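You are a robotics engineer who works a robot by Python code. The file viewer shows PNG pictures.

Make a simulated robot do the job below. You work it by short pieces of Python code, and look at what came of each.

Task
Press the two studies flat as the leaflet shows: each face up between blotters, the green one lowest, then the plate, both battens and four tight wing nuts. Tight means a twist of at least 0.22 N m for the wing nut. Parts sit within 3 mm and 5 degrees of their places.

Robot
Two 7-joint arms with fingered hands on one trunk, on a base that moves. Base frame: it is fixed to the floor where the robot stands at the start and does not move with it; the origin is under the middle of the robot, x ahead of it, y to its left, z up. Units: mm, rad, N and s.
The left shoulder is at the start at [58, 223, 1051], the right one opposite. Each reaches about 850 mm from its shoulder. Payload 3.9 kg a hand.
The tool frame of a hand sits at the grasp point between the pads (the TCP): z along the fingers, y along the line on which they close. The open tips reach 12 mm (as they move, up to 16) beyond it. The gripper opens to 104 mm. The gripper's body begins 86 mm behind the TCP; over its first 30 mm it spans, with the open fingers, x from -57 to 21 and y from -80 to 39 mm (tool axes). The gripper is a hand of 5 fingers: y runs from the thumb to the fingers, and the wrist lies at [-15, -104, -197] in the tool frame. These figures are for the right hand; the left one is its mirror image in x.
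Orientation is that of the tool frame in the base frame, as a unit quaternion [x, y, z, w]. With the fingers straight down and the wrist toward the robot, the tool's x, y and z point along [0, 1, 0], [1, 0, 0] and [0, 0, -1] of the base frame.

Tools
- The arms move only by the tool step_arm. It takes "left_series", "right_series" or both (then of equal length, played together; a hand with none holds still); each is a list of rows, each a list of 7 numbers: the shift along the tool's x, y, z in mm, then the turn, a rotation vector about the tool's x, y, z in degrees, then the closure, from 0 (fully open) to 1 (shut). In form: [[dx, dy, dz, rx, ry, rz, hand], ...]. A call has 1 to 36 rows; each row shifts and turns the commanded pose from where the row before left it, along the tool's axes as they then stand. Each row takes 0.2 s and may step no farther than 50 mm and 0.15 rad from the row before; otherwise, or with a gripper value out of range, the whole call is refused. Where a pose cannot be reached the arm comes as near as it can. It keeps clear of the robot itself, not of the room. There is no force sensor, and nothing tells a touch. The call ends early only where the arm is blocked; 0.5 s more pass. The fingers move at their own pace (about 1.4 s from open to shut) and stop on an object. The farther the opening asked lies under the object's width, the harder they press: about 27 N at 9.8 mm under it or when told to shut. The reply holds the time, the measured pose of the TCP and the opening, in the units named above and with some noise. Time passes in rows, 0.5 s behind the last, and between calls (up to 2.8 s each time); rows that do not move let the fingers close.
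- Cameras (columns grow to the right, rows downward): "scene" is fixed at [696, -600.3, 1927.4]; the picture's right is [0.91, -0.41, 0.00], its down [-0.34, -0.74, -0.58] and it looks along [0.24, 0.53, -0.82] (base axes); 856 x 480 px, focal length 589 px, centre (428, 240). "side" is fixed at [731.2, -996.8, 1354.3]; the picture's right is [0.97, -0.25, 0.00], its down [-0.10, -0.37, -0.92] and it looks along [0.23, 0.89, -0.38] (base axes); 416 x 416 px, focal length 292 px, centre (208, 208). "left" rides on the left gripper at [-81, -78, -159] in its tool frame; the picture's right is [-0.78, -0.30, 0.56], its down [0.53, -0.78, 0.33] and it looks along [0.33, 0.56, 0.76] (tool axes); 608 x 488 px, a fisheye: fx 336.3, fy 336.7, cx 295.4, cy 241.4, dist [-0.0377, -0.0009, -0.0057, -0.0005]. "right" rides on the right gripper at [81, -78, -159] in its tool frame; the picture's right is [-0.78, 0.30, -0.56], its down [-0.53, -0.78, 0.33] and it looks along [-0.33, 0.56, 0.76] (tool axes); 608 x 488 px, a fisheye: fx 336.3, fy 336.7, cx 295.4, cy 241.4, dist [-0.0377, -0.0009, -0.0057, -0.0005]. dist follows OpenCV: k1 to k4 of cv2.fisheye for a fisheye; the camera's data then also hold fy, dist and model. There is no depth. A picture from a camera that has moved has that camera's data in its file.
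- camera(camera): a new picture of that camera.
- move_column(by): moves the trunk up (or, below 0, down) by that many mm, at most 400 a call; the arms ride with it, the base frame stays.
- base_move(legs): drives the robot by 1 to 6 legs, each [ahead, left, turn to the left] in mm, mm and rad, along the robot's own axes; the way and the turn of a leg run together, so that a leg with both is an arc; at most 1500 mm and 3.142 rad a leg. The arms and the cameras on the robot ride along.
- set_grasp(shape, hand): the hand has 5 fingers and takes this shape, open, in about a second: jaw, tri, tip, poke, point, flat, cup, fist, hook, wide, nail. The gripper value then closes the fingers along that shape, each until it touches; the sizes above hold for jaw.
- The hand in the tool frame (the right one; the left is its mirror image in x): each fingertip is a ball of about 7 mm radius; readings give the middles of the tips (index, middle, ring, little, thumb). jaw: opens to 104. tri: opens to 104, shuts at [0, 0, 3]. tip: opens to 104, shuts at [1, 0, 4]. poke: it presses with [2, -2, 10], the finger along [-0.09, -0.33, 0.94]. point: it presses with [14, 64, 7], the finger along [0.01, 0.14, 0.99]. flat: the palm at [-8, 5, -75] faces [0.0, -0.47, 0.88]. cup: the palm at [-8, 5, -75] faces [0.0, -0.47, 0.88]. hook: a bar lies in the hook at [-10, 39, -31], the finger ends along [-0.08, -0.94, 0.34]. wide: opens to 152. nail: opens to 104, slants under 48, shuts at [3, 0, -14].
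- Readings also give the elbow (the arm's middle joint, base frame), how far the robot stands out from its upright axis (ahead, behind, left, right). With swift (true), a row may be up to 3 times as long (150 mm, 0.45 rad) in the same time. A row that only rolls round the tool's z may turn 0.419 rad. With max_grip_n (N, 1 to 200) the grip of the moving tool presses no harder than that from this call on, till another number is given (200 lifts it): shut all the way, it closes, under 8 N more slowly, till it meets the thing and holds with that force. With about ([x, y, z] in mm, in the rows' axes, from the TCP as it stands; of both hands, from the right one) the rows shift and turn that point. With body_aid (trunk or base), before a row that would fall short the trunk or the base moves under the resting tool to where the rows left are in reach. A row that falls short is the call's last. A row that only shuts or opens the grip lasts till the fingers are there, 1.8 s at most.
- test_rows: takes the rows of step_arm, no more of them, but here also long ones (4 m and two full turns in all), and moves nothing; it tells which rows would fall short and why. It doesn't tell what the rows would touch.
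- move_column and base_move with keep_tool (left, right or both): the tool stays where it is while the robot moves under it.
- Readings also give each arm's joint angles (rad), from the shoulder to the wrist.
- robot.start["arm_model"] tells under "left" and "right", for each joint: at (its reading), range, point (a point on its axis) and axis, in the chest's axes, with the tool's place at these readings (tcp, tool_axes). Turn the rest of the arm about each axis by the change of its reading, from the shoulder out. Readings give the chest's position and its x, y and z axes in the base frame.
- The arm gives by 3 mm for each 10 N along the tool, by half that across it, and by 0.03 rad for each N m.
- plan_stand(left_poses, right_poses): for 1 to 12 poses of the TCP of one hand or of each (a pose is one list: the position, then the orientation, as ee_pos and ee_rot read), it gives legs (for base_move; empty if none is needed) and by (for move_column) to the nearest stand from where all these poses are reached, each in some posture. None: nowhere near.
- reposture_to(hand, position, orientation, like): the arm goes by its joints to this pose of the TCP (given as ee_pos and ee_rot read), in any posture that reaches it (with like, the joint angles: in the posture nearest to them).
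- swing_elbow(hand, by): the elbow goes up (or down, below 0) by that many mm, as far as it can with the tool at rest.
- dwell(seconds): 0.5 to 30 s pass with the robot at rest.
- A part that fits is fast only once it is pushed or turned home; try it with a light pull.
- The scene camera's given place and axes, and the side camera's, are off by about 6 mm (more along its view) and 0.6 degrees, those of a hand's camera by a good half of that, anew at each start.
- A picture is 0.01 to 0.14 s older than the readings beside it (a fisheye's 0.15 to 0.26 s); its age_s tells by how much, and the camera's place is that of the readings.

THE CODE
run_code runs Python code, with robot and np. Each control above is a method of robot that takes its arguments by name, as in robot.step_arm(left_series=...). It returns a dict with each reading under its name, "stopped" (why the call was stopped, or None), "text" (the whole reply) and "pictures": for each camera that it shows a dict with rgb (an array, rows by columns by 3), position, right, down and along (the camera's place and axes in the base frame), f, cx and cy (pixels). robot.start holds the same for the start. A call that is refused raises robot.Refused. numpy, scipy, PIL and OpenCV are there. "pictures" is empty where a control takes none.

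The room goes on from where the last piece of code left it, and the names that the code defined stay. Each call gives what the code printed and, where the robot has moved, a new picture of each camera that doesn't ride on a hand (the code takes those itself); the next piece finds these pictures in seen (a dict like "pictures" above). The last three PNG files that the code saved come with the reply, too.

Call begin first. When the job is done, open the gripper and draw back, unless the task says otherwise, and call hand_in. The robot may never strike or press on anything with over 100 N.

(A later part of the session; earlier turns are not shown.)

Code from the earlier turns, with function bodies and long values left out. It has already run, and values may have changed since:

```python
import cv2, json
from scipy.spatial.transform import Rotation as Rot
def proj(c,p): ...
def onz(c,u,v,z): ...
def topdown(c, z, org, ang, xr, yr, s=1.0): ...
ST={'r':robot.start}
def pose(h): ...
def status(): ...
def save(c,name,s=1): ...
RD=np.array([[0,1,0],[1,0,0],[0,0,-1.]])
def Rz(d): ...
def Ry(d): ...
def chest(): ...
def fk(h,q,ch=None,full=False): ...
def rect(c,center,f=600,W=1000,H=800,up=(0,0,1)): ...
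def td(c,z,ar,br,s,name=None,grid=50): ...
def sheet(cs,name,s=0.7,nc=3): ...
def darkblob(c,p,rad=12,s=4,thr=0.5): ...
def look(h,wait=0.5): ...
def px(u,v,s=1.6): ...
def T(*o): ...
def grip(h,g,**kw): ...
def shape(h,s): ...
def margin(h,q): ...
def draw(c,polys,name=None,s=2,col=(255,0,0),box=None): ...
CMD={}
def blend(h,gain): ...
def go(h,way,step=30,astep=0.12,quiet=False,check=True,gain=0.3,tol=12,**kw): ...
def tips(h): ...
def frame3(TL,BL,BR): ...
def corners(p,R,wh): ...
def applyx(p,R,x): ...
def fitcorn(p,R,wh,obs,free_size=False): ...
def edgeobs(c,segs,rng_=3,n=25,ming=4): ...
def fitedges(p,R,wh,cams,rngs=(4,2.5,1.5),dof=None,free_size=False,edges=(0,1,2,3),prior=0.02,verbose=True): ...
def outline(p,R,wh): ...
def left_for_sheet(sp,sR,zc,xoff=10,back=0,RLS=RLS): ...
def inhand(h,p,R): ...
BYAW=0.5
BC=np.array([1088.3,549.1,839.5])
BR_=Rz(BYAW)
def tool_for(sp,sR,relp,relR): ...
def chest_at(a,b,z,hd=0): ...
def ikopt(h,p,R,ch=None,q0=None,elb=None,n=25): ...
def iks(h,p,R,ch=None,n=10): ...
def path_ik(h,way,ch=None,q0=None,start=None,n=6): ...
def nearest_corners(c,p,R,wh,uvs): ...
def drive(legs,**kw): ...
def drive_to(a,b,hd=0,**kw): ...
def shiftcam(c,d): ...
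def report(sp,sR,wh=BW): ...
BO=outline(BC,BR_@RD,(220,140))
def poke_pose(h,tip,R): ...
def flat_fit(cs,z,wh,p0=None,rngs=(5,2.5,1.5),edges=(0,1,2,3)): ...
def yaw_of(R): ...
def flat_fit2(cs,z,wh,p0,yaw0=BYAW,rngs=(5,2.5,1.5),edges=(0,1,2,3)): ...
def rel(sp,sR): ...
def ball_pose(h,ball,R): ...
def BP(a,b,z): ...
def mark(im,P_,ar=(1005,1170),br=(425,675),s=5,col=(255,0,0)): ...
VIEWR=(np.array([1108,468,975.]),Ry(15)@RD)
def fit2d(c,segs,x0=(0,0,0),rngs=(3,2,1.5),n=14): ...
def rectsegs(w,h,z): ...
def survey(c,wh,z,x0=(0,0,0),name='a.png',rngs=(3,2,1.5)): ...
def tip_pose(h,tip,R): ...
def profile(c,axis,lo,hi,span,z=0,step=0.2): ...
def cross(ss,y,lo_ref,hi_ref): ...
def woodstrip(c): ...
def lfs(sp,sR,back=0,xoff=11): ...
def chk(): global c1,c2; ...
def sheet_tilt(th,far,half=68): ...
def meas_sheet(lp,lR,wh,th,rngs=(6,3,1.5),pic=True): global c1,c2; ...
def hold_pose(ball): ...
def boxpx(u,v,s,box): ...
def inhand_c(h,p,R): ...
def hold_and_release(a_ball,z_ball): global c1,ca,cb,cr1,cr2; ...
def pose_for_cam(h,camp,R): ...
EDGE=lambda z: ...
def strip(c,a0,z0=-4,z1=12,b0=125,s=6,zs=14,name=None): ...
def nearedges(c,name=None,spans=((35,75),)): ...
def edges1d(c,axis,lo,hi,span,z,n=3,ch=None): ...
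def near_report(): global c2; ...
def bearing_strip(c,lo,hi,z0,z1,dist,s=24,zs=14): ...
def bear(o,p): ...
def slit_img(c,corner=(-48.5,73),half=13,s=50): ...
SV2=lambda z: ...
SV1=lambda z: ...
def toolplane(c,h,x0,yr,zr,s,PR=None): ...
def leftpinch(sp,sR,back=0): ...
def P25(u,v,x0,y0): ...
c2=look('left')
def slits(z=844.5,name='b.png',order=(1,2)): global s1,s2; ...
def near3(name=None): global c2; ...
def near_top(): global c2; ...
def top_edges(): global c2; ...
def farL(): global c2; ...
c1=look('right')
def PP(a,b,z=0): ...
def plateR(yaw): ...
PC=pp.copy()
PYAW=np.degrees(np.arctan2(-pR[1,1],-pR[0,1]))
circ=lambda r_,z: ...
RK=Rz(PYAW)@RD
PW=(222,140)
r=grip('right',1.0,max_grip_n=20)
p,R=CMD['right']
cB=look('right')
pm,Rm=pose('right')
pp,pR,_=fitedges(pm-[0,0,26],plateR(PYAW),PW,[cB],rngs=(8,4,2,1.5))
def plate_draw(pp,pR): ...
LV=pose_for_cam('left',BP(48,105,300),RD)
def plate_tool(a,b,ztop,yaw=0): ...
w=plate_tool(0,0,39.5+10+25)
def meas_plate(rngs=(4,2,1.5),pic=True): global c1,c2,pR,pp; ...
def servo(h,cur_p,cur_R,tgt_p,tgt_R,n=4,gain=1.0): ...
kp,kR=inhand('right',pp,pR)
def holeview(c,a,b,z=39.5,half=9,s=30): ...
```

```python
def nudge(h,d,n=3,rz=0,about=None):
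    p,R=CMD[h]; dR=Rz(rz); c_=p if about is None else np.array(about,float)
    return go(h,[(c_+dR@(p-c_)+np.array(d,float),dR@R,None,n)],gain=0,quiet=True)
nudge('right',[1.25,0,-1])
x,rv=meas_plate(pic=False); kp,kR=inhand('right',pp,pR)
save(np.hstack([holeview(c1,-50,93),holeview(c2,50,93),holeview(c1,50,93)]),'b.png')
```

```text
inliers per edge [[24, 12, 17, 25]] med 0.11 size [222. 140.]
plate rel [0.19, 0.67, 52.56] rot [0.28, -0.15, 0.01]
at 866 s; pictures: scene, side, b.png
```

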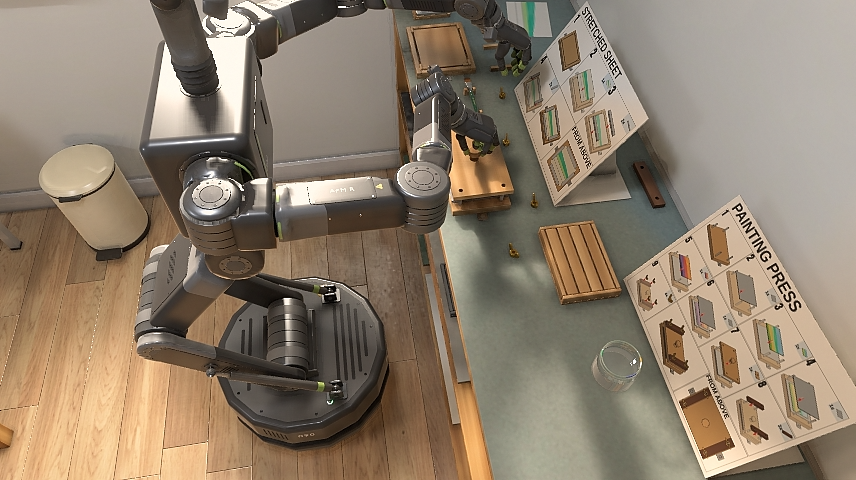

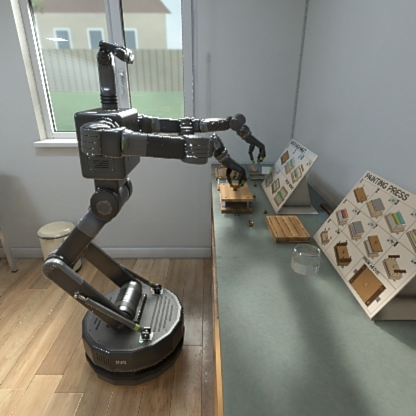

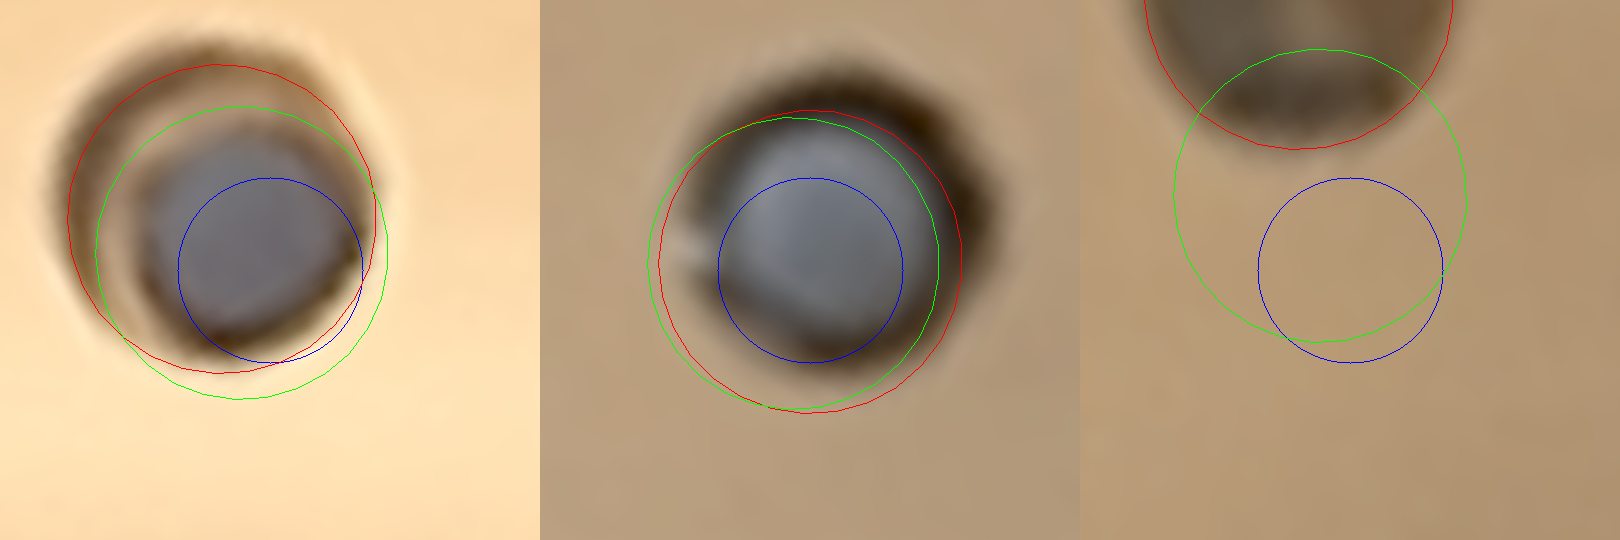

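```python
nudge('right',[0,-0.4,-3.5],n=4)
x,rv=meas_plate(pic=False)
nudge('right',[0,0,-4],n=4)
x,rv=meas_plate(pic=True)
save(np.hstack([holeview(c1,-50,93),holeview(c2,50,93),holeview(c1,-50,-93)]),'b.png')
```

```text
inliers per edge [[21, 12, 19, 25]] med 0.08 size [222. 140.]
plate rel [0.27, 0.58, 49.09] rot [0.43, -0.43, -0.06]
inliers per edge [[21, 12, 18, 25]] med 0.12 size [222. 140.]
plate rel [1.21, -0.8, 45.99] rot [0.26, -0.34, -0.08]
at 869 s; pictures: scene, side, a.png, b.png
```

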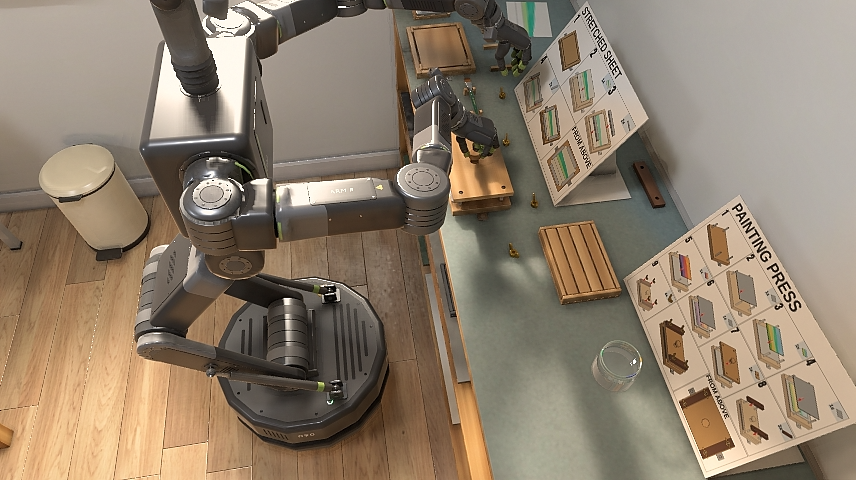

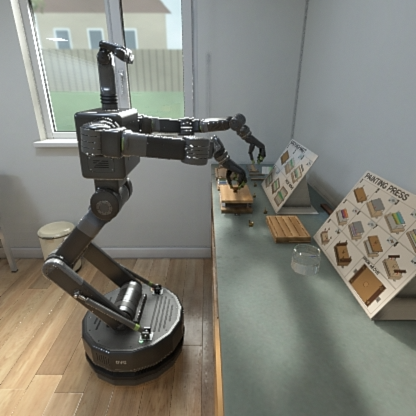

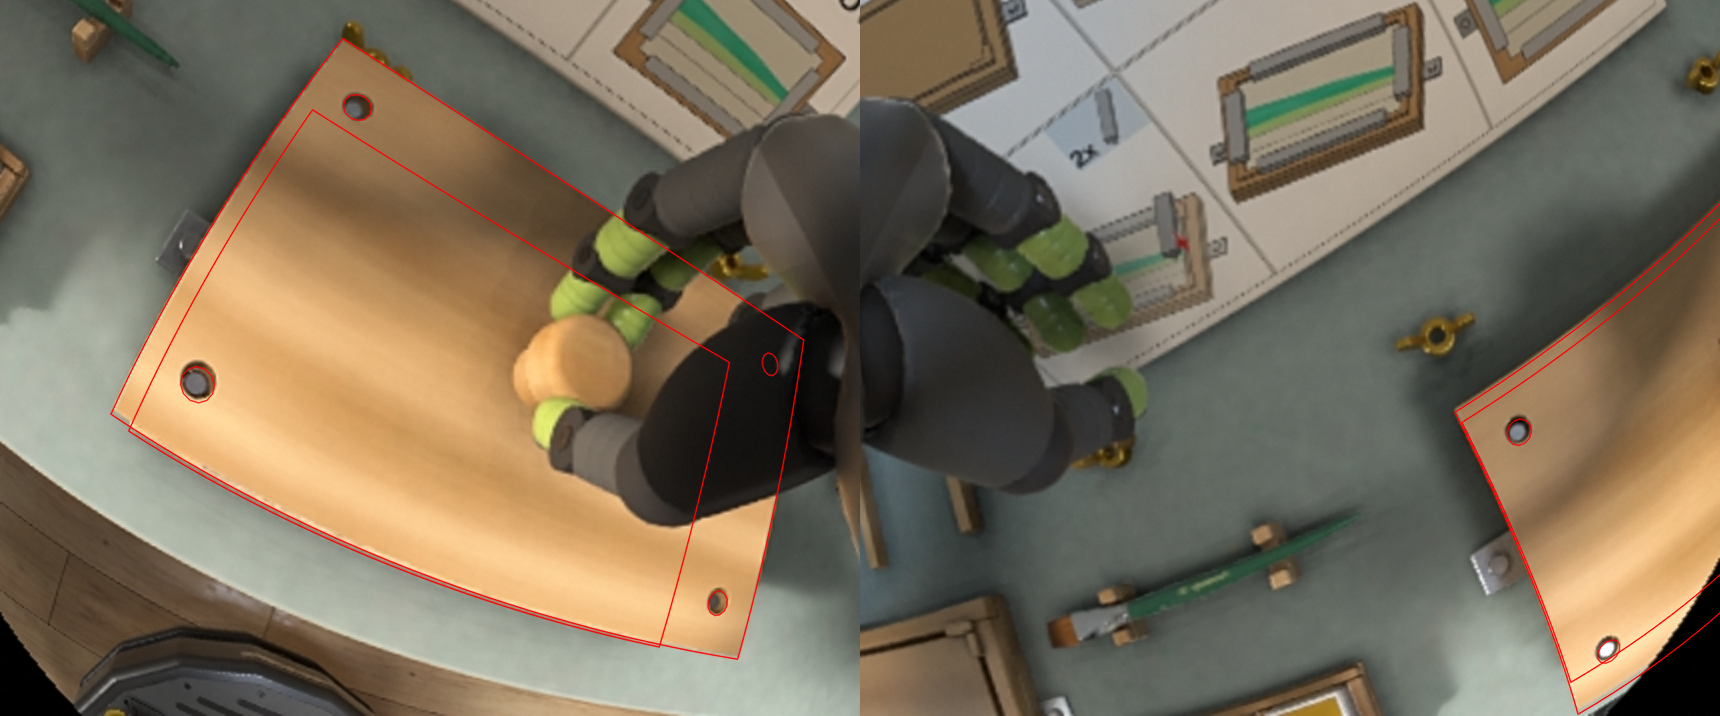

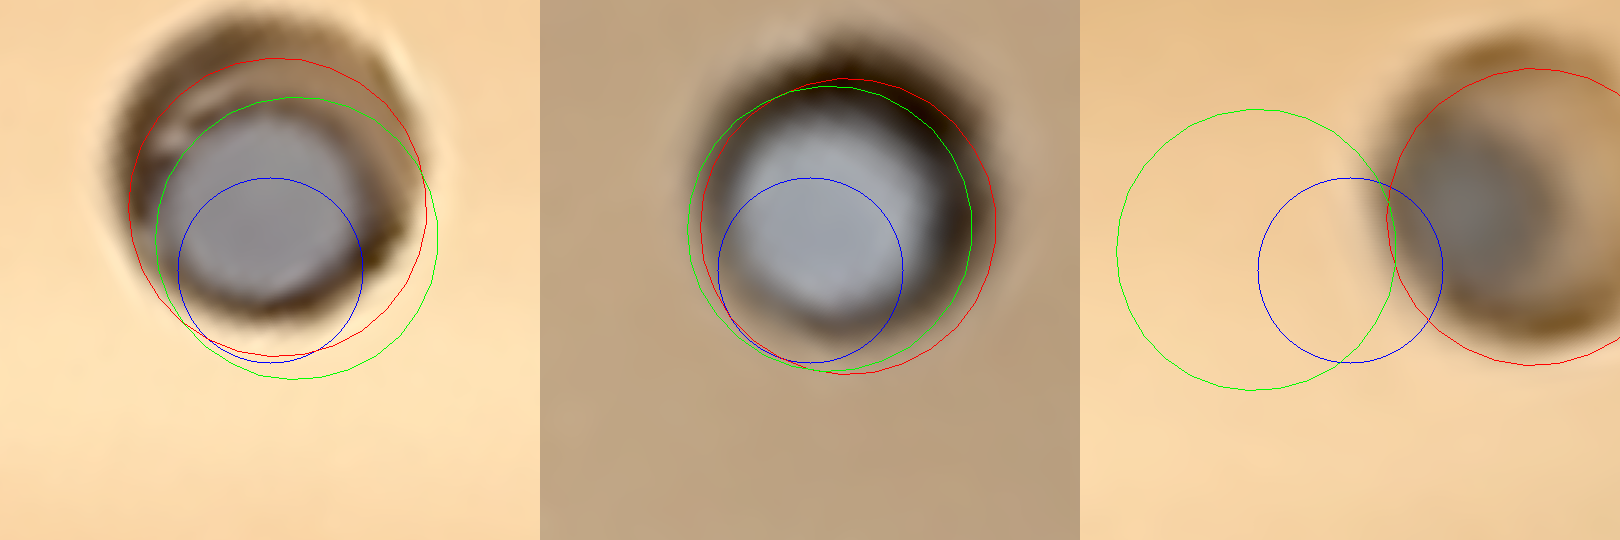

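```python
nudge('right',[-0.7,0.4,-6],n=4); x,rv=meas_plate(pic=False)
for i in range(2):
    if np.abs(rv[:2]).max()>1.5: break
    nudge('right',[0,0,-8],n=4); x,rv=meas_plate(pic=(i==1))
print(pose('right')[0],CMD['right'][0])
```

```text
inliers per edge [[25, 13, 16, 25]] med 0.1 size [222. 140.]
plate rel [-0.34, 0.17, 39.82] rot [-0.07, -0.11, -0.16]
inliers per edge [[25, 13, 16, 25]] med 0.06 size [222. 140.]
plate rel [0.46, 0.52, 31.2] rot [-0.26, -0.25, -0.24]
inliers per edge [[25, 13, 17, 25]] med 0.11 size [222. 140.]
plate rel [0.87, 0.78, 21.94] rot [0.1, -0.11, -0.11]
[1090.2  549.8  888.8] [1091.   547.7  887.8]
at 874 s; pictures: scene, side, a.png
```

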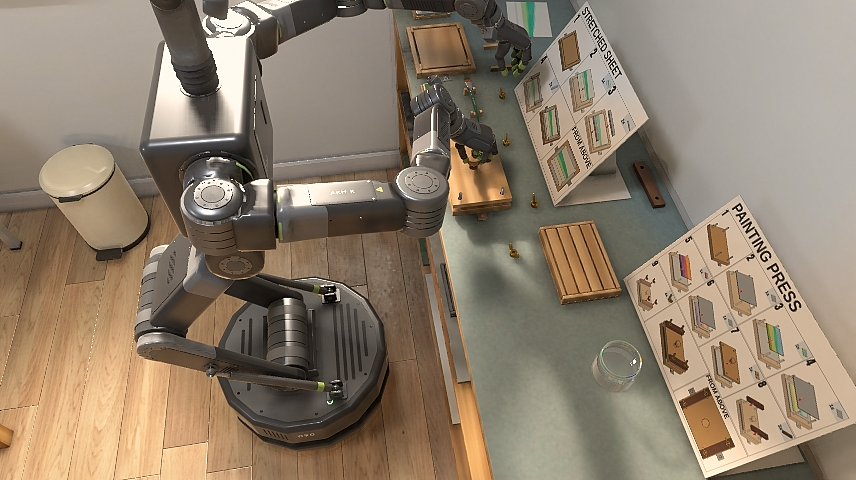

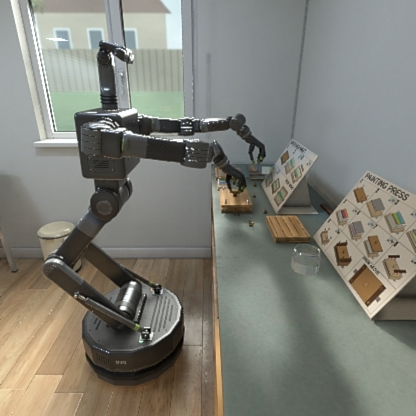

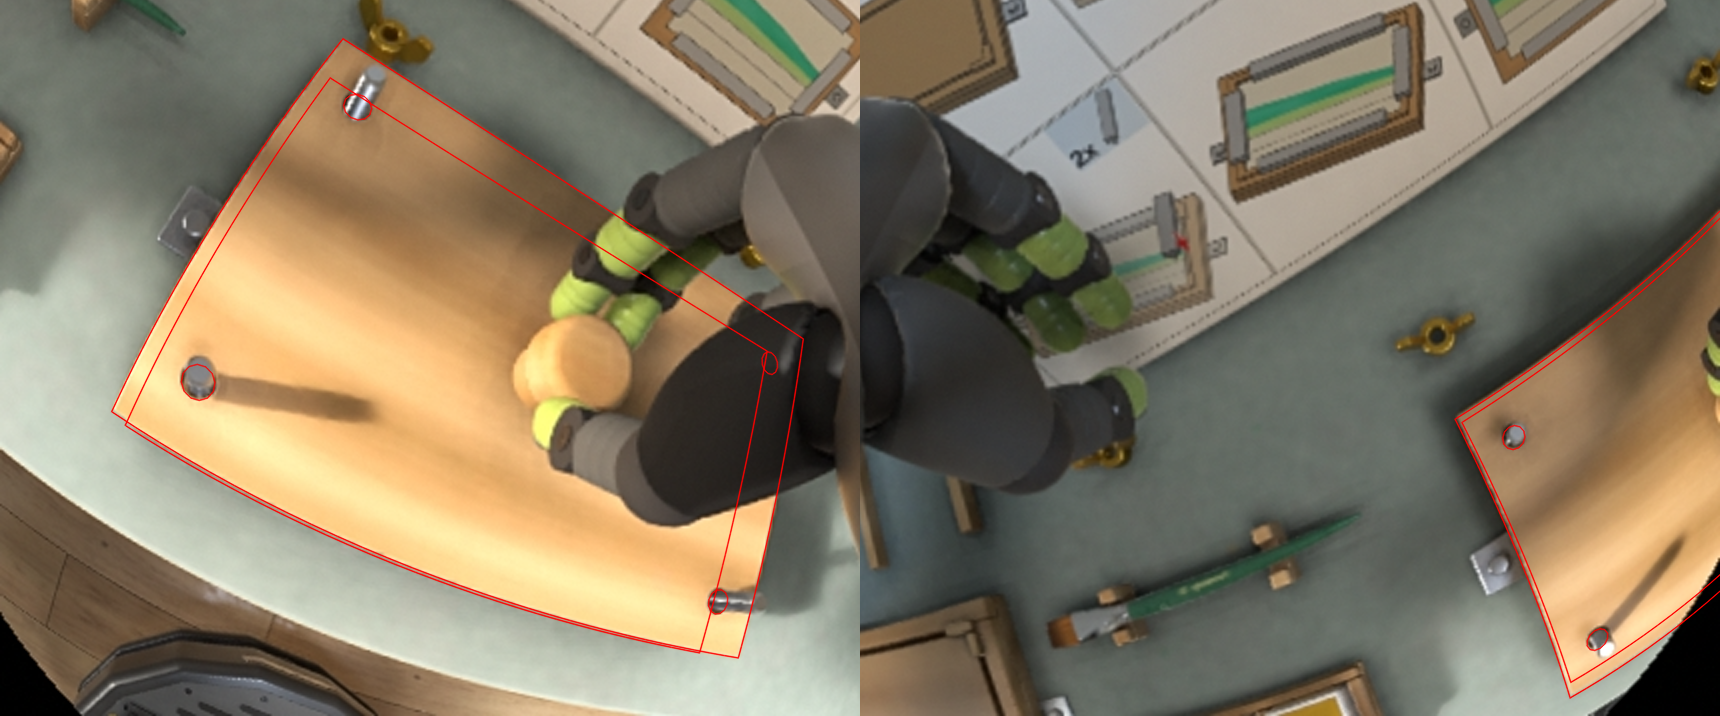

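```python
nudge('right',[-0.3,-0.2,-2.5],n=4); x,rv=meas_plate(pic=False)
nudge('right',[0,0,-1.5],n=3); x,rv=meas_plate(pic=False); print(inhand('right',pp,pR)[0],kp)
grip('right',0.5)
p,R=CMD['right']; go('right',[(p+[0,0,50],R)],step=15)
go('right',VIEWR)
c1=look('right'); c2=look('left',0)
pp,pR,_=fitedges(BP(0,0,19),plateR(BYAW),PW,[c1,c2],rngs=(3,2,1.5)); print((pp-BC)@BR_,np.degrees(Rot.from_matrix(pR@plateR(BYAW).T).as_rotvec()))
save(td(c1,BC[2]+19,(1005,1170),(425,675),5,grid=10),'a.png')
```

```text
inliers per edge [[25, 12, 18, 25]] med 0.08 size [222. 140.]
plate rel [0.9, -0.62, 19.48] rot [0.04, -0.25, 0.04]
inliers per edge [[25, 12, 18, 25]] med 0.08 size [222. 140.]
plate rel [0.32, -0.76, 20.44] rot [0.05, 0.24, 0.06]
[-0.7 -0.9 27.3] [-0.7 -1.  27.4]
right at [1089.9  546.9  935.6] err [-0.9 -0.5  1.8] aerr [ 0.   0.1 -0.1] open 52.1
right at [1106.2  470.   976.4] err [-1.8  2.   1.4] aerr [ 0.  -0.2  0. ] open 52.1
inliers per edge [[25, 25, 25, 25], [6, 0, 17, 25]] med 0.16 size [222. 140.]
[ 0.7 -1.  18.7] [ 0.6  0.4 -0. ]
at 882 s; pictures: scene, side, a.png
```

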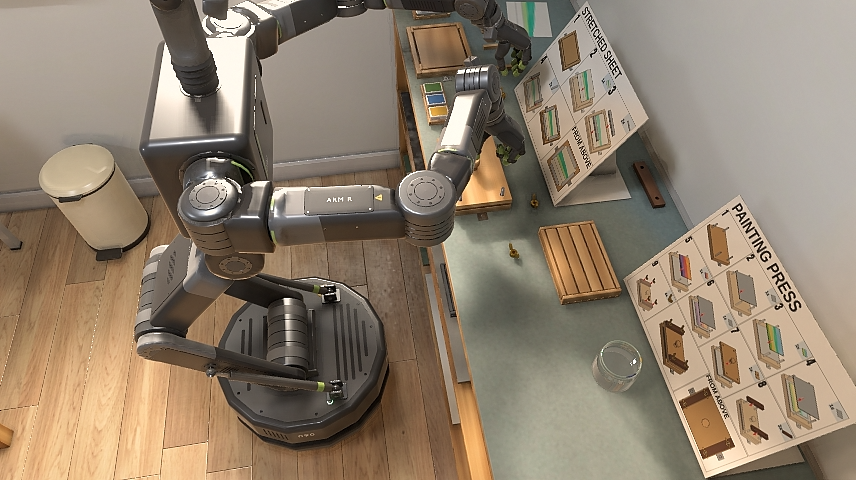

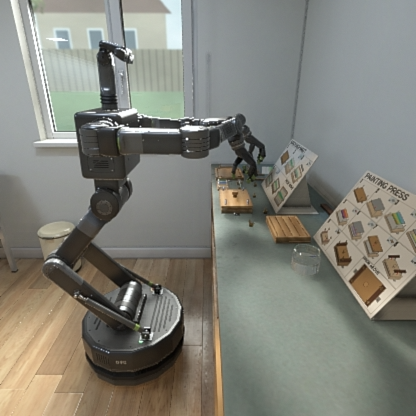

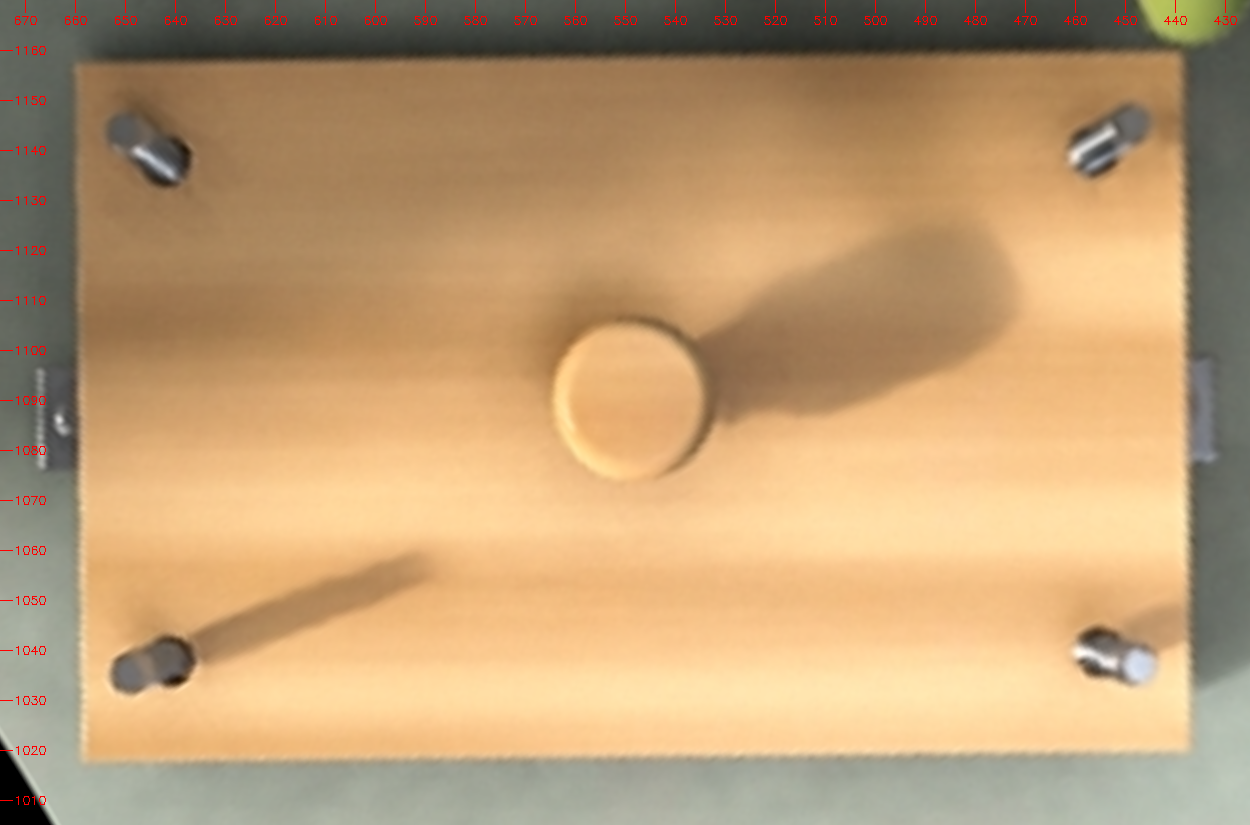

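```python
go('left',[([1090,760,1020],RD)],quiet=True)
grip('right',1.0,max_grip_n=200)
Rv=Ry(-12)@RD
go('right',[([1150,330,1020],RD),([1290,220,1000],Rv)])
b1a=look('right')
go('right',[([1350,290,960],Rv)])
b1b=look('right')
go('right',[([1250,280,1050],Rv)],quiet=True)
print(b1a['position'],b1b['position'])
sheet([b1a,b1b],'a.png',1.6,2)
save(np.hstack([td(b1a,832,(1380,1600),(330,580),3.5,grid=20),td(b1b,832,(1380,1600),(330,580),3.5,grid=20)]),'b.png')
```

```text
right at [1288.9  221.1 1002.4] err [-1.1  1.1  2.4] aerr [-0.2  0.3  0.1] open 0.0
right at [1348.9  291.9  959.9] err [-1.1  1.9 -0.1] aerr [-0.3  0.3  0.1] open 0.0
[1185.3  304.4 1138.3] [1245.7  375.6 1095.9]
at 894 s; pictures: scene, side, a.png, b.png
```

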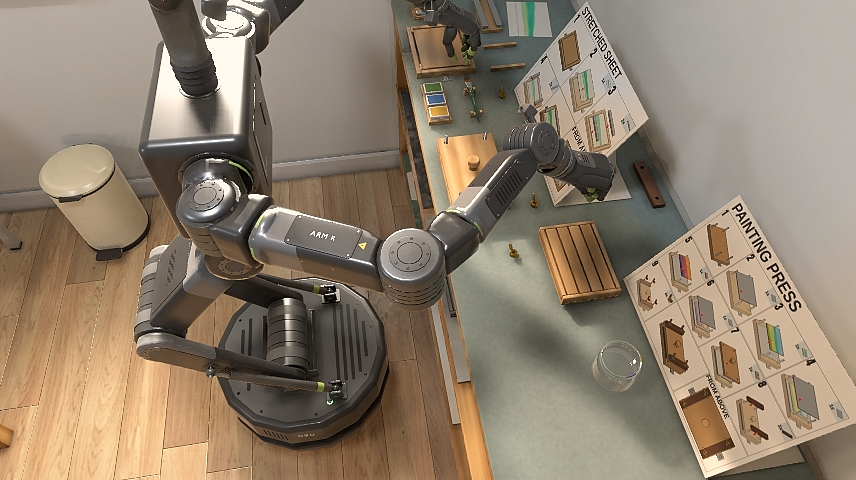

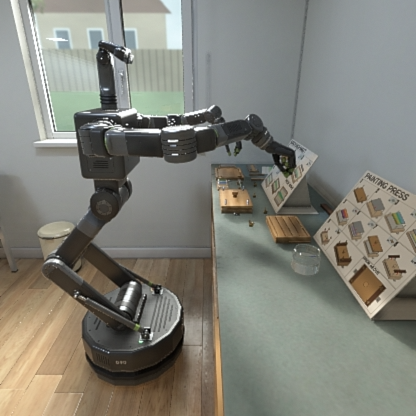

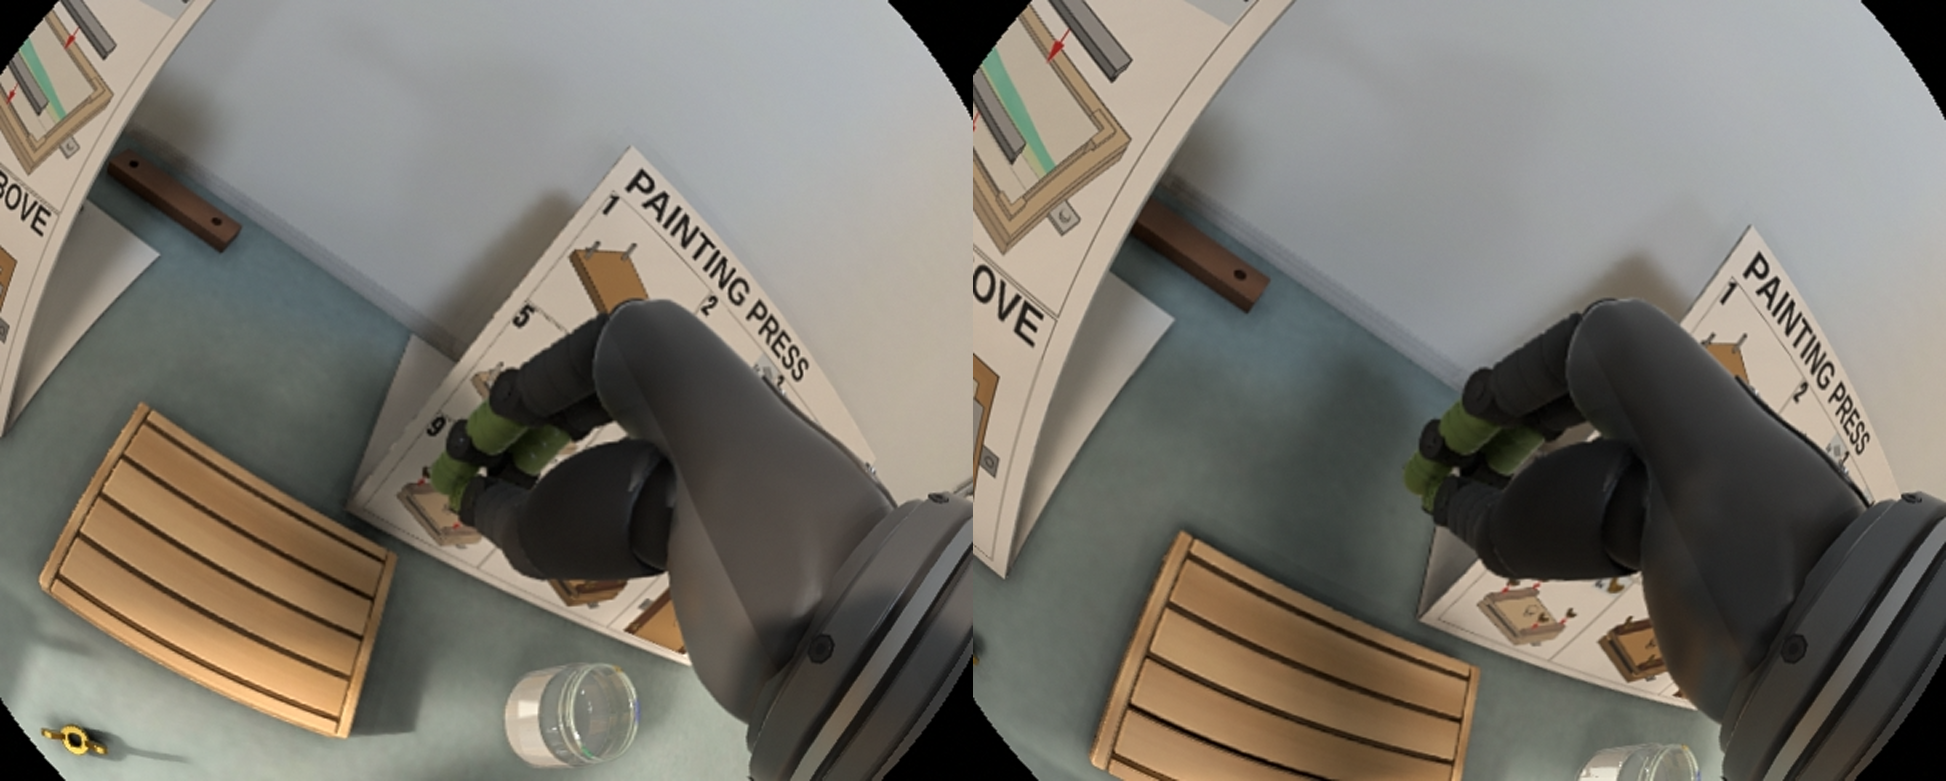

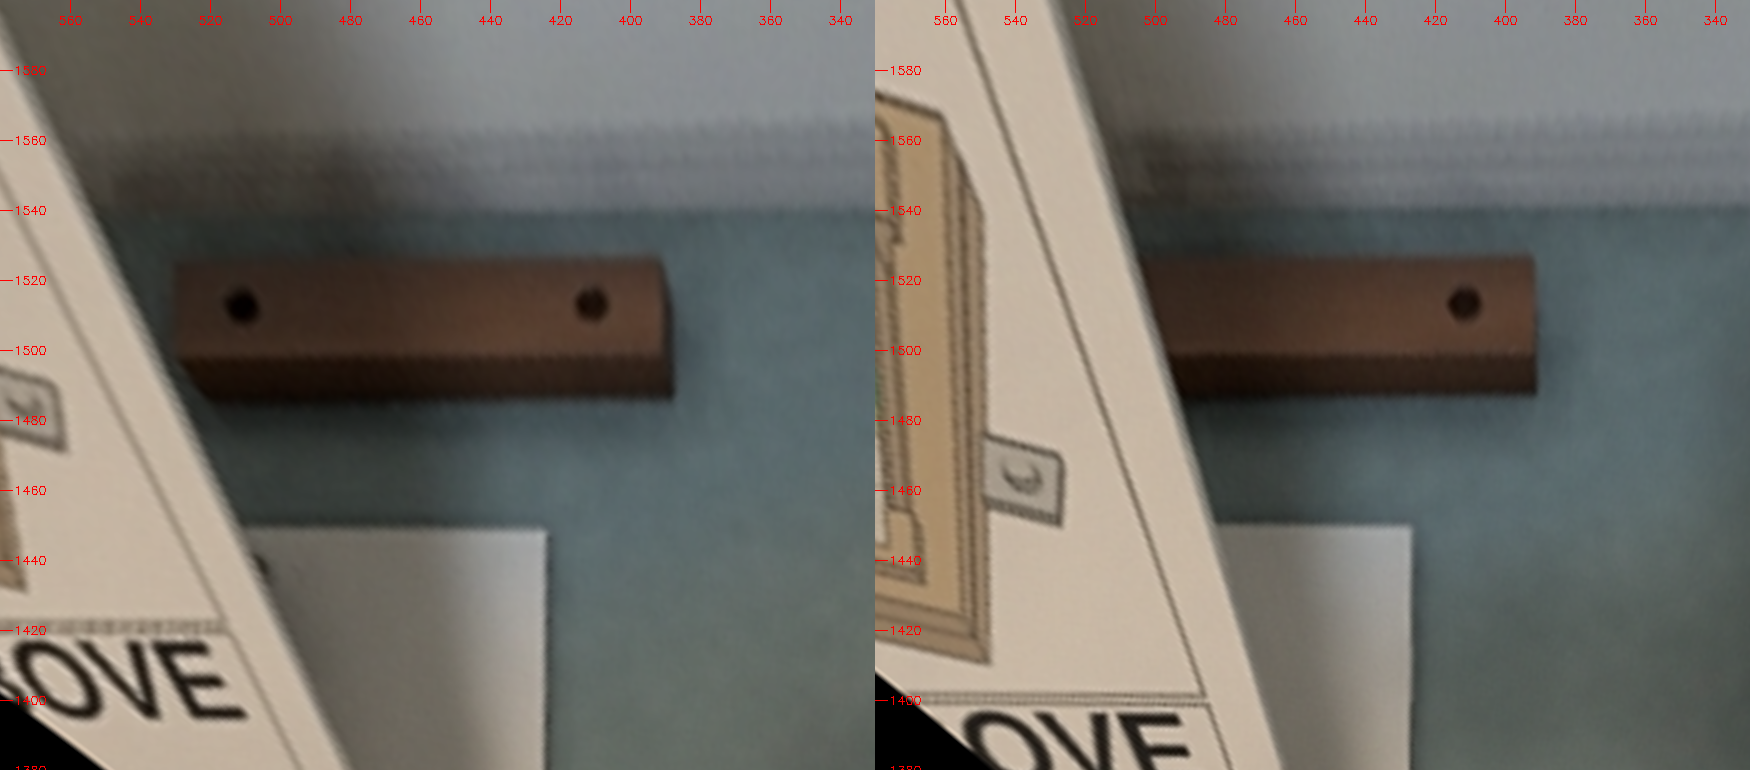

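```python
q0=np.array(ST['r']['left_joint angles'])
def chk(h,p,R,ch=None,q=None,tag=''):
    q_=ikopt(h,p,R,ch,q if q is not None else np.array(ST['r'][h+'_joint angles']))
    if q_ is None: print(tag,'none; all:',[(np.round(q,2).tolist(),round(margin(h,q),2)) for q in iks(h,p,R,ch)]); return None
    pts=fk(h,q_,ch if ch is not None else chest(),True)[2]; print(tag,np.round(q_,2).tolist(),'m',round(margin(h,q_),2),'elb',np.round(pts[3]),'wr',np.round(pts[5])); return q_
for (a,b,z,hd) in [(650,150,1180,-35),(650,150,1100,-35),(650,180,1100,-45)]:
    ch=chest_at(a,b,z,hd); print(a,b,z,hd)
    chk('left',[1511,411,840],Rz(20)@Ry(-25)@RD,ch,q0,' drag0')
    chk('left',[1500,270,840],Rz(0)@Ry(-25)@RD,ch,q0,' drag1')
    chk('left',[1420,310,833],RD,ch,q0,' pick')
    chk('left',[1420,310,833],Rz(-45)@RD,ch,q0,' pick-45')
print('place')
for b in (456,642):
    for yaw in (-90,90):
        chk('left',[1088,b,875],Rz(yaw)@RD,tag='L %d %d'%(b,yaw))
        chk('right',[1088,b,875],Rz(yaw)@RD,tag='R %d %d'%(b,yaw))
print([ (k,v) for k,v in ST['r'].items() if 'stand' in k or 'out' in k])
```

```text
650 150 1180 -35
 drag0 [0.84, 1.02, -0.94, 0.91, 0.17, -0.74, 1.43] m 0.88 elb [1065.  463. 1060.] wr [1339.  364.  975.]
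 drag1 [0.86, 0.94, -0.95, 1.04, 0.18, -0.63, 1.26] m 1.0 elb [1071.  439. 1047.] wr [1322.  285.  975.]
 pick [0.95, 1.13, -1.07, 1.2, 0.88, -0.89, 0.84] m 1.11 elb [1065.  484. 1092.] wr [1316.  325. 1030.]
 pick-45 [0.85, 1.05, -0.73, 0.88, 1.56, -0.91, -0.61] m 0.85 elb [1066.  469. 1069.] wr [1357.  395. 1030.]
650 150 1100 -35
 drag0 [0.99, 1.24, -0.99, 1.21, 0.34, -0.89, 1.37] m 1.12 elb [1072.  499. 1025.] wr [1339.  364.  975.]
 drag1 [1.02, 1.13, -0.98, 1.32, 0.35, -0.8, 1.19] m 1.19 elb [1085.  471. 1009.] wr [1322.  285.  975.]
 pick [1.19, 1.29, -1.13, 1.41, 0.98, -1.04, 0.85] m 0.97 elb [1073.  505. 1052.] wr [1315.  325. 1030.]
 pick-45 [1.03, 1.25, -0.84, 1.13, 1.62, -0.97, -0.45] m 1.03 elb [1073.  500. 1034.] wr [1357.  395. 1030.]
650 180 1100 -45
 drag0 [0.87, 1.5, -1.08, 1.35, 0.39, -0.89, 1.62] m 1.06 elb [1093.  513. 1073.] wr [1339.  364.  975.]
 drag1 [0.9, 1.38, -1.01, 1.45, 0.34, -0.81, 1.43] m 1.06 elb [1109.  488. 1048.] wr [1322.  285.  975.]
 pick [0.98, 1.54, -1.05, 1.54, 1.02, -0.97, 0.99] m 0.98 elb [1089.  519. 1086.] wr [1316.  325. 1030.]
 pick-45 [0.95, 1.55, -1.03, 1.28, 1.86, -0.76, -0.4] m 1.0 elb [1087.  521. 1088.] wr [1357.  394. 1030.]
place
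L 456 -90 [1.19, 0.37, -1.23, 1.24, 1.63, -1.17, -0.86] m 0.78 elb [ 878.  764. 1067.] wr [1103.  560. 1072.]
R 456 -90 [1.52, -0.29, -1.93, 0.71, -1.71, 1.83, -0.59] m 0.11 elb [ 895.  329. 1152.] wr [1073.  560. 1072.]
L 456 90 [1.54, -0.16, -1.92, 0.89, 1.42, -1.83, 2.61] m 0.17 elb [ 909.  591. 1158.] wr [1073.  352. 1072.]
R 456 90 none; all: [([1.35, 0.32, -1.5, 1.19, -1.32, 1.0, 2.28], 0.72), ([1.18, 0.28, -1.2, 1.19, 1.57, -1.18, -0.83], 0.68)]
L 642 -90 [1.14, 0.73, -1.14, 1.26, 1.81, -1.3, -1.19] m 0.71 elb [ 824.  866. 1078.] wr [1103.  747. 1072.]
R 642 -90 none; all: []
L 642 90 [1.64, 0.36, -2.0, 1.38, 1.35, -1.73, 2.6] m 0.28 elb [ 903.  760. 1187.] wr [1073.  538. 1072.]
R 642 90 none; all: [([1.36, -0.28, -1.5, 0.55, -1.31, 1.0, 2.24], 0.12), ([1.31, -0.29, -1.32, 0.55, 1.63, -1.05, -0.89], 0.11)]
[("right joints allow a turn about the tool's z of", [1.571, -0.524]), ('stands out', [715.0, 367.0, 586.0, 443.0])]
at 894 s; pictures: none, as the robot has not moved
```

```python
print('PRESS top-left',T((b1a,631,146),(b1b,778,226)),'bottom-left',T((b1a,347,511),(b1b,446,620)),onz(b1a,*px(347,511),822))
print('S bottom-right',onz(b1b,*px(31,578),822),'flap',onz(b1b,*px(201,319),823),onz(b1a,*px(160,254),823),'P flap',onz(b1a,*px(413,334),823))
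LEAF={'S':((1266,822),(1425,1080),(428,855)),'P':((1355,822),(1517,1080),(-212,204))}
def dleaf(P_,L):
    (a0,z0),(a1,z1),(b0,b1)=L; d=np.array([a1-a0,z1-z0],float); n=np.linalg.norm(d); d/=n
    v=np.array([P_[0]-a0,P_[2]-z0]); t=np.clip(v@d,0,n); e=np.linalg.norm(v-t*d); db=max(b0-P_[1],0,P_[1]-b1); return np.hypot(e,db)
def dbox(P_,lo,hi): return np.linalg.norm(np.maximum(np.maximum(np.array(lo)-P_,0),P_-np.array(hi)))
def spheres(h,p,R,elb=None):
    s=1 if h=='right' else -1
    S=[('cam',[81*s,-78,-159],30),('cambar',[40*s,-85,-165],18),('wrist',[-15*s,-104,-197],55),('cuff',[-15*s,-60,-140],42),('palm',[-17*s,-20,-100],42),('knuck',[5*s,25,-70],17),('knuck',[-42*s,22,-70],17),('thumbb',[0,-40,-70],22)]
    out=[(n,np.array(p)+R@np.array(v,float),r) for n,v,r in S]
    if elb is not None:
        w=out[2][1]
        out+=[('fore',w+(elb-w)*t,50) for t in (.2,.4,.6,.8)]+[('elbow',elb,65)]
    return out
def clearance(h,p,R,elb=None):
    res=[]
    for n,c_,r in spheres(h,p,R,elb):
        for k,L in LEAF.items(): res.append((dleaf(c_,L)-r,n,k))
        res.append((1552-c_[0]-r,n,'wall')); res.append((c_[2]-822-r,n,'table'))
        res.append((dbox(c_,(1206,172,822),(1335,360,852))-r,n,'rack')); res.append((dbox(c_,(1018,438,822),(1160,660,890))-r,n,'press'))
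        res.append((dbox(c_,(1215,-30,822),(1305,55,910))-r,n,'glass'))
    res.sort(); return [(int(d),n,k) for d,n,k in res[:3]]
ch=chest_at(650,150,1180,-35)
for (a,b,yaw) in [(1511,411,35),(1508,375,20),(1503,335,8),(1495,290,-3),(1480,250,-15)]:
    R_=Rz(yaw)@Ry(-30)@RD; p_,_=ball_pose('left',[a,b,838],R_); q=ikopt('left',p_,R_,ch,q0); e=fk('left',q,ch,True)[2][3]
    print(a,b,yaw,round(margin('left',q),2),clearance('left',p_,R_,e))
```

```text
PRESS top-left (array([1508.9,  210.8, 1083.9]), [0.2, 0.2]) bottom-left (array([1360.5,  206.3,  819.6]), [0.1, 0.1]) [1359.2  207.   822. ]
S bottom-right [1265.2  431.   822. ] flap [1456.2  428.9  823. ] [1456.4  427.5  823. ] P flap [1548.5  209.9  823. ]
1511 411 35 0.8 [(26, 'cam', 'P'), (36, 'knuck', 'wall'), (36, 'thumbb', 'table')]
1508 375 20 0.97 [(24, 'cam', 'P'), (36, 'thumbb', 'table'), (41, 'knuck', 'wall')]
1503 335 8 1.05 [(32, 'cam', 'P'), (36, 'thumbb', 'table'), (47, 'cuff', 'rack')]
1495 290 -3 1.09 [(36, 'thumbb', 'table'), (44, 'cuff', 'rack'), (45, 'cam', 'P')]
1480 250 -15 1.12 [(36, 'thumbb', 'table'), (40, 'palm', 'P'), (42, 'cuff', 'rack')]
at 894 s; pictures: none, as the robot has not moved
```

```python
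LEAF['P']=((1357,822),(1510,1085),(-212,211))
go('right',[([1120,220,1070],RD),([1000,150,1080],RD)],quiet=True)
go('left',[([1060,720,1050],RD)],quiet=True)
drive_to(570,160); drive_to(645,150,np.radians(-35))
status(); print(ST['r']['stands out'])
shape('left','poke'); grip('left',1.0,max_grip_n=200)
Rd=lambda yaw,t=30: Rz(yaw)@Ry(-t)@RD
go('left',[([1260,280,1030],Rd(10,15)),([1400,340,940],Rd(25))])
cA=look('left')
save(draw(cA,[np.array([1511,411,833.]),np.array([1511,511,833.])],s=1.6),'a.png')
save(td(cA,833,(1420,1580),(330,580),4,grid=20),'b.png'); print(tips('left'))
```

```text
robot [567.1 158.9] -0.009
robot [639.4 128.1] -0.601
t 902.0 robotT [639.4 128.1] hd -0.601 chest [ 623.3  140.5 1182.3] pitch 1.9 travel [-298.0, 94.0]
left [1201.4   85.2 1050.4] y [0.827, -0.562, 0.0] z [-0.002, -0.004, -1.0] open 12.6 jaw q [1.46, 1.11, -1.17, 1.99, 1.13, -1.41, 0.86] elb [1077.3  445.7 1167. ]
right [ 830.  -352.7 1079.3] y [0.824, -0.567, 0.001] z [0.002, 0.001, -1.0] open 0.0 tri q [1.76, 1.26, -1.41, 2.17, -1.86, 1.4, -2.22] elb [ 451.1 -385.5 1202.5]
[541.0, 369.0, 582.0, 598.0]
left at [1402.3  342.1  941.3] err [2.3 2.1 1.3] aerr [-0.  -0.  -0.1] open 0.0
[[ -2.4   1.4   3.2]
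 [  8.3  -3.9 -47.1]
 [ 25.3  -6.4 -54.7]
 [ 37.1  -7.8 -61.5]
 [ -6.2  -2.8 -40.9]]
at 908 s; pictures: scene, side, a.png, b.png
```

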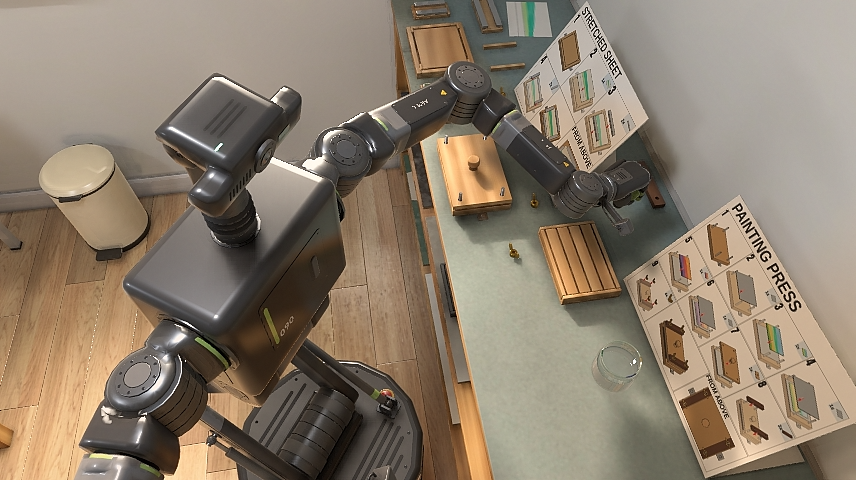

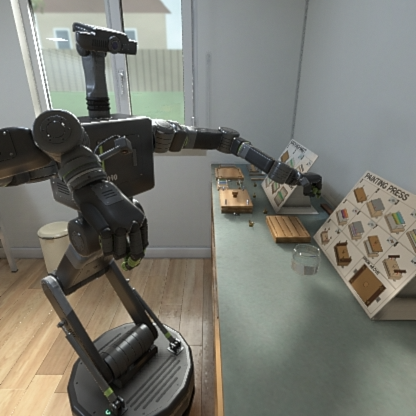

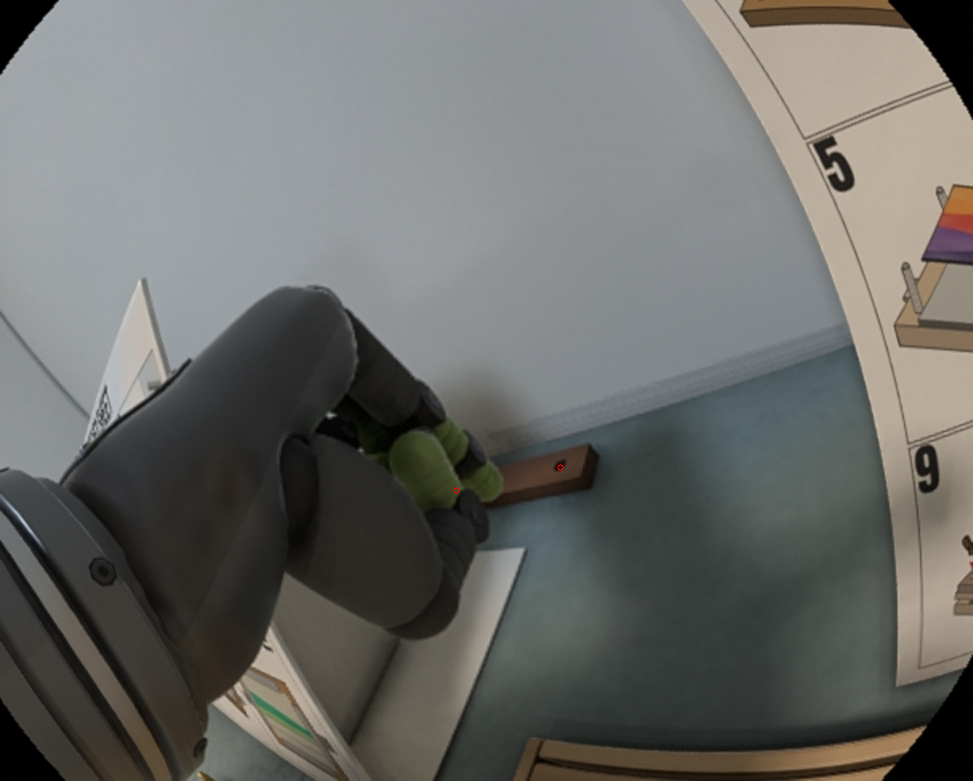

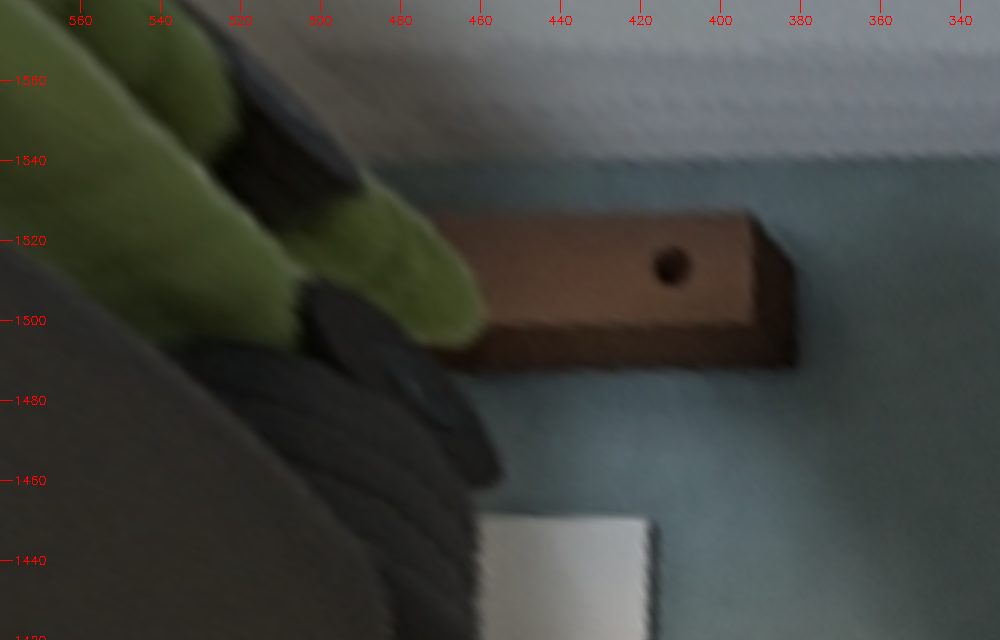

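```python
def ballpos(h):
    pm,Rm=pose(h); return pm+Rm@tips(h)[0]
def bp(ball,R): return np.array(ball,float)-R@np.array([-2.4,1.4,3.2]),R
go('left',[bp([1480,395,880],Rd(33)),bp([1510,411,852],Rd(35))],step=15)
cA=look('left'); print(ballpos('left'),ST['r']['left_elbow'],cA['position'])
hb=darkblob(cA,np.array([1513,412,832.5]),rad=10,thr=0.45); print(hb)
v=rect(cA,[1512,411,835],f=1500,W=900,H=700)
save(draw(v,[ballpos('left'),np.array([1513,412,832.5])],s=1),'a.png')
```

```text
left at [1506.7  412.4  854.2] err [0.4 1.  0.1] aerr [-0.1  0.2 -0.2] open 0.0
[1510.2  412.2  852.1] [1144.5, 116.0, 1085.1] [1434.4  265.7  951.2]
(array([1513.2,  412.5,  832.5]), np.float64(9.088532085254124))
at 912 s; pictures: scene, side, a.png
```

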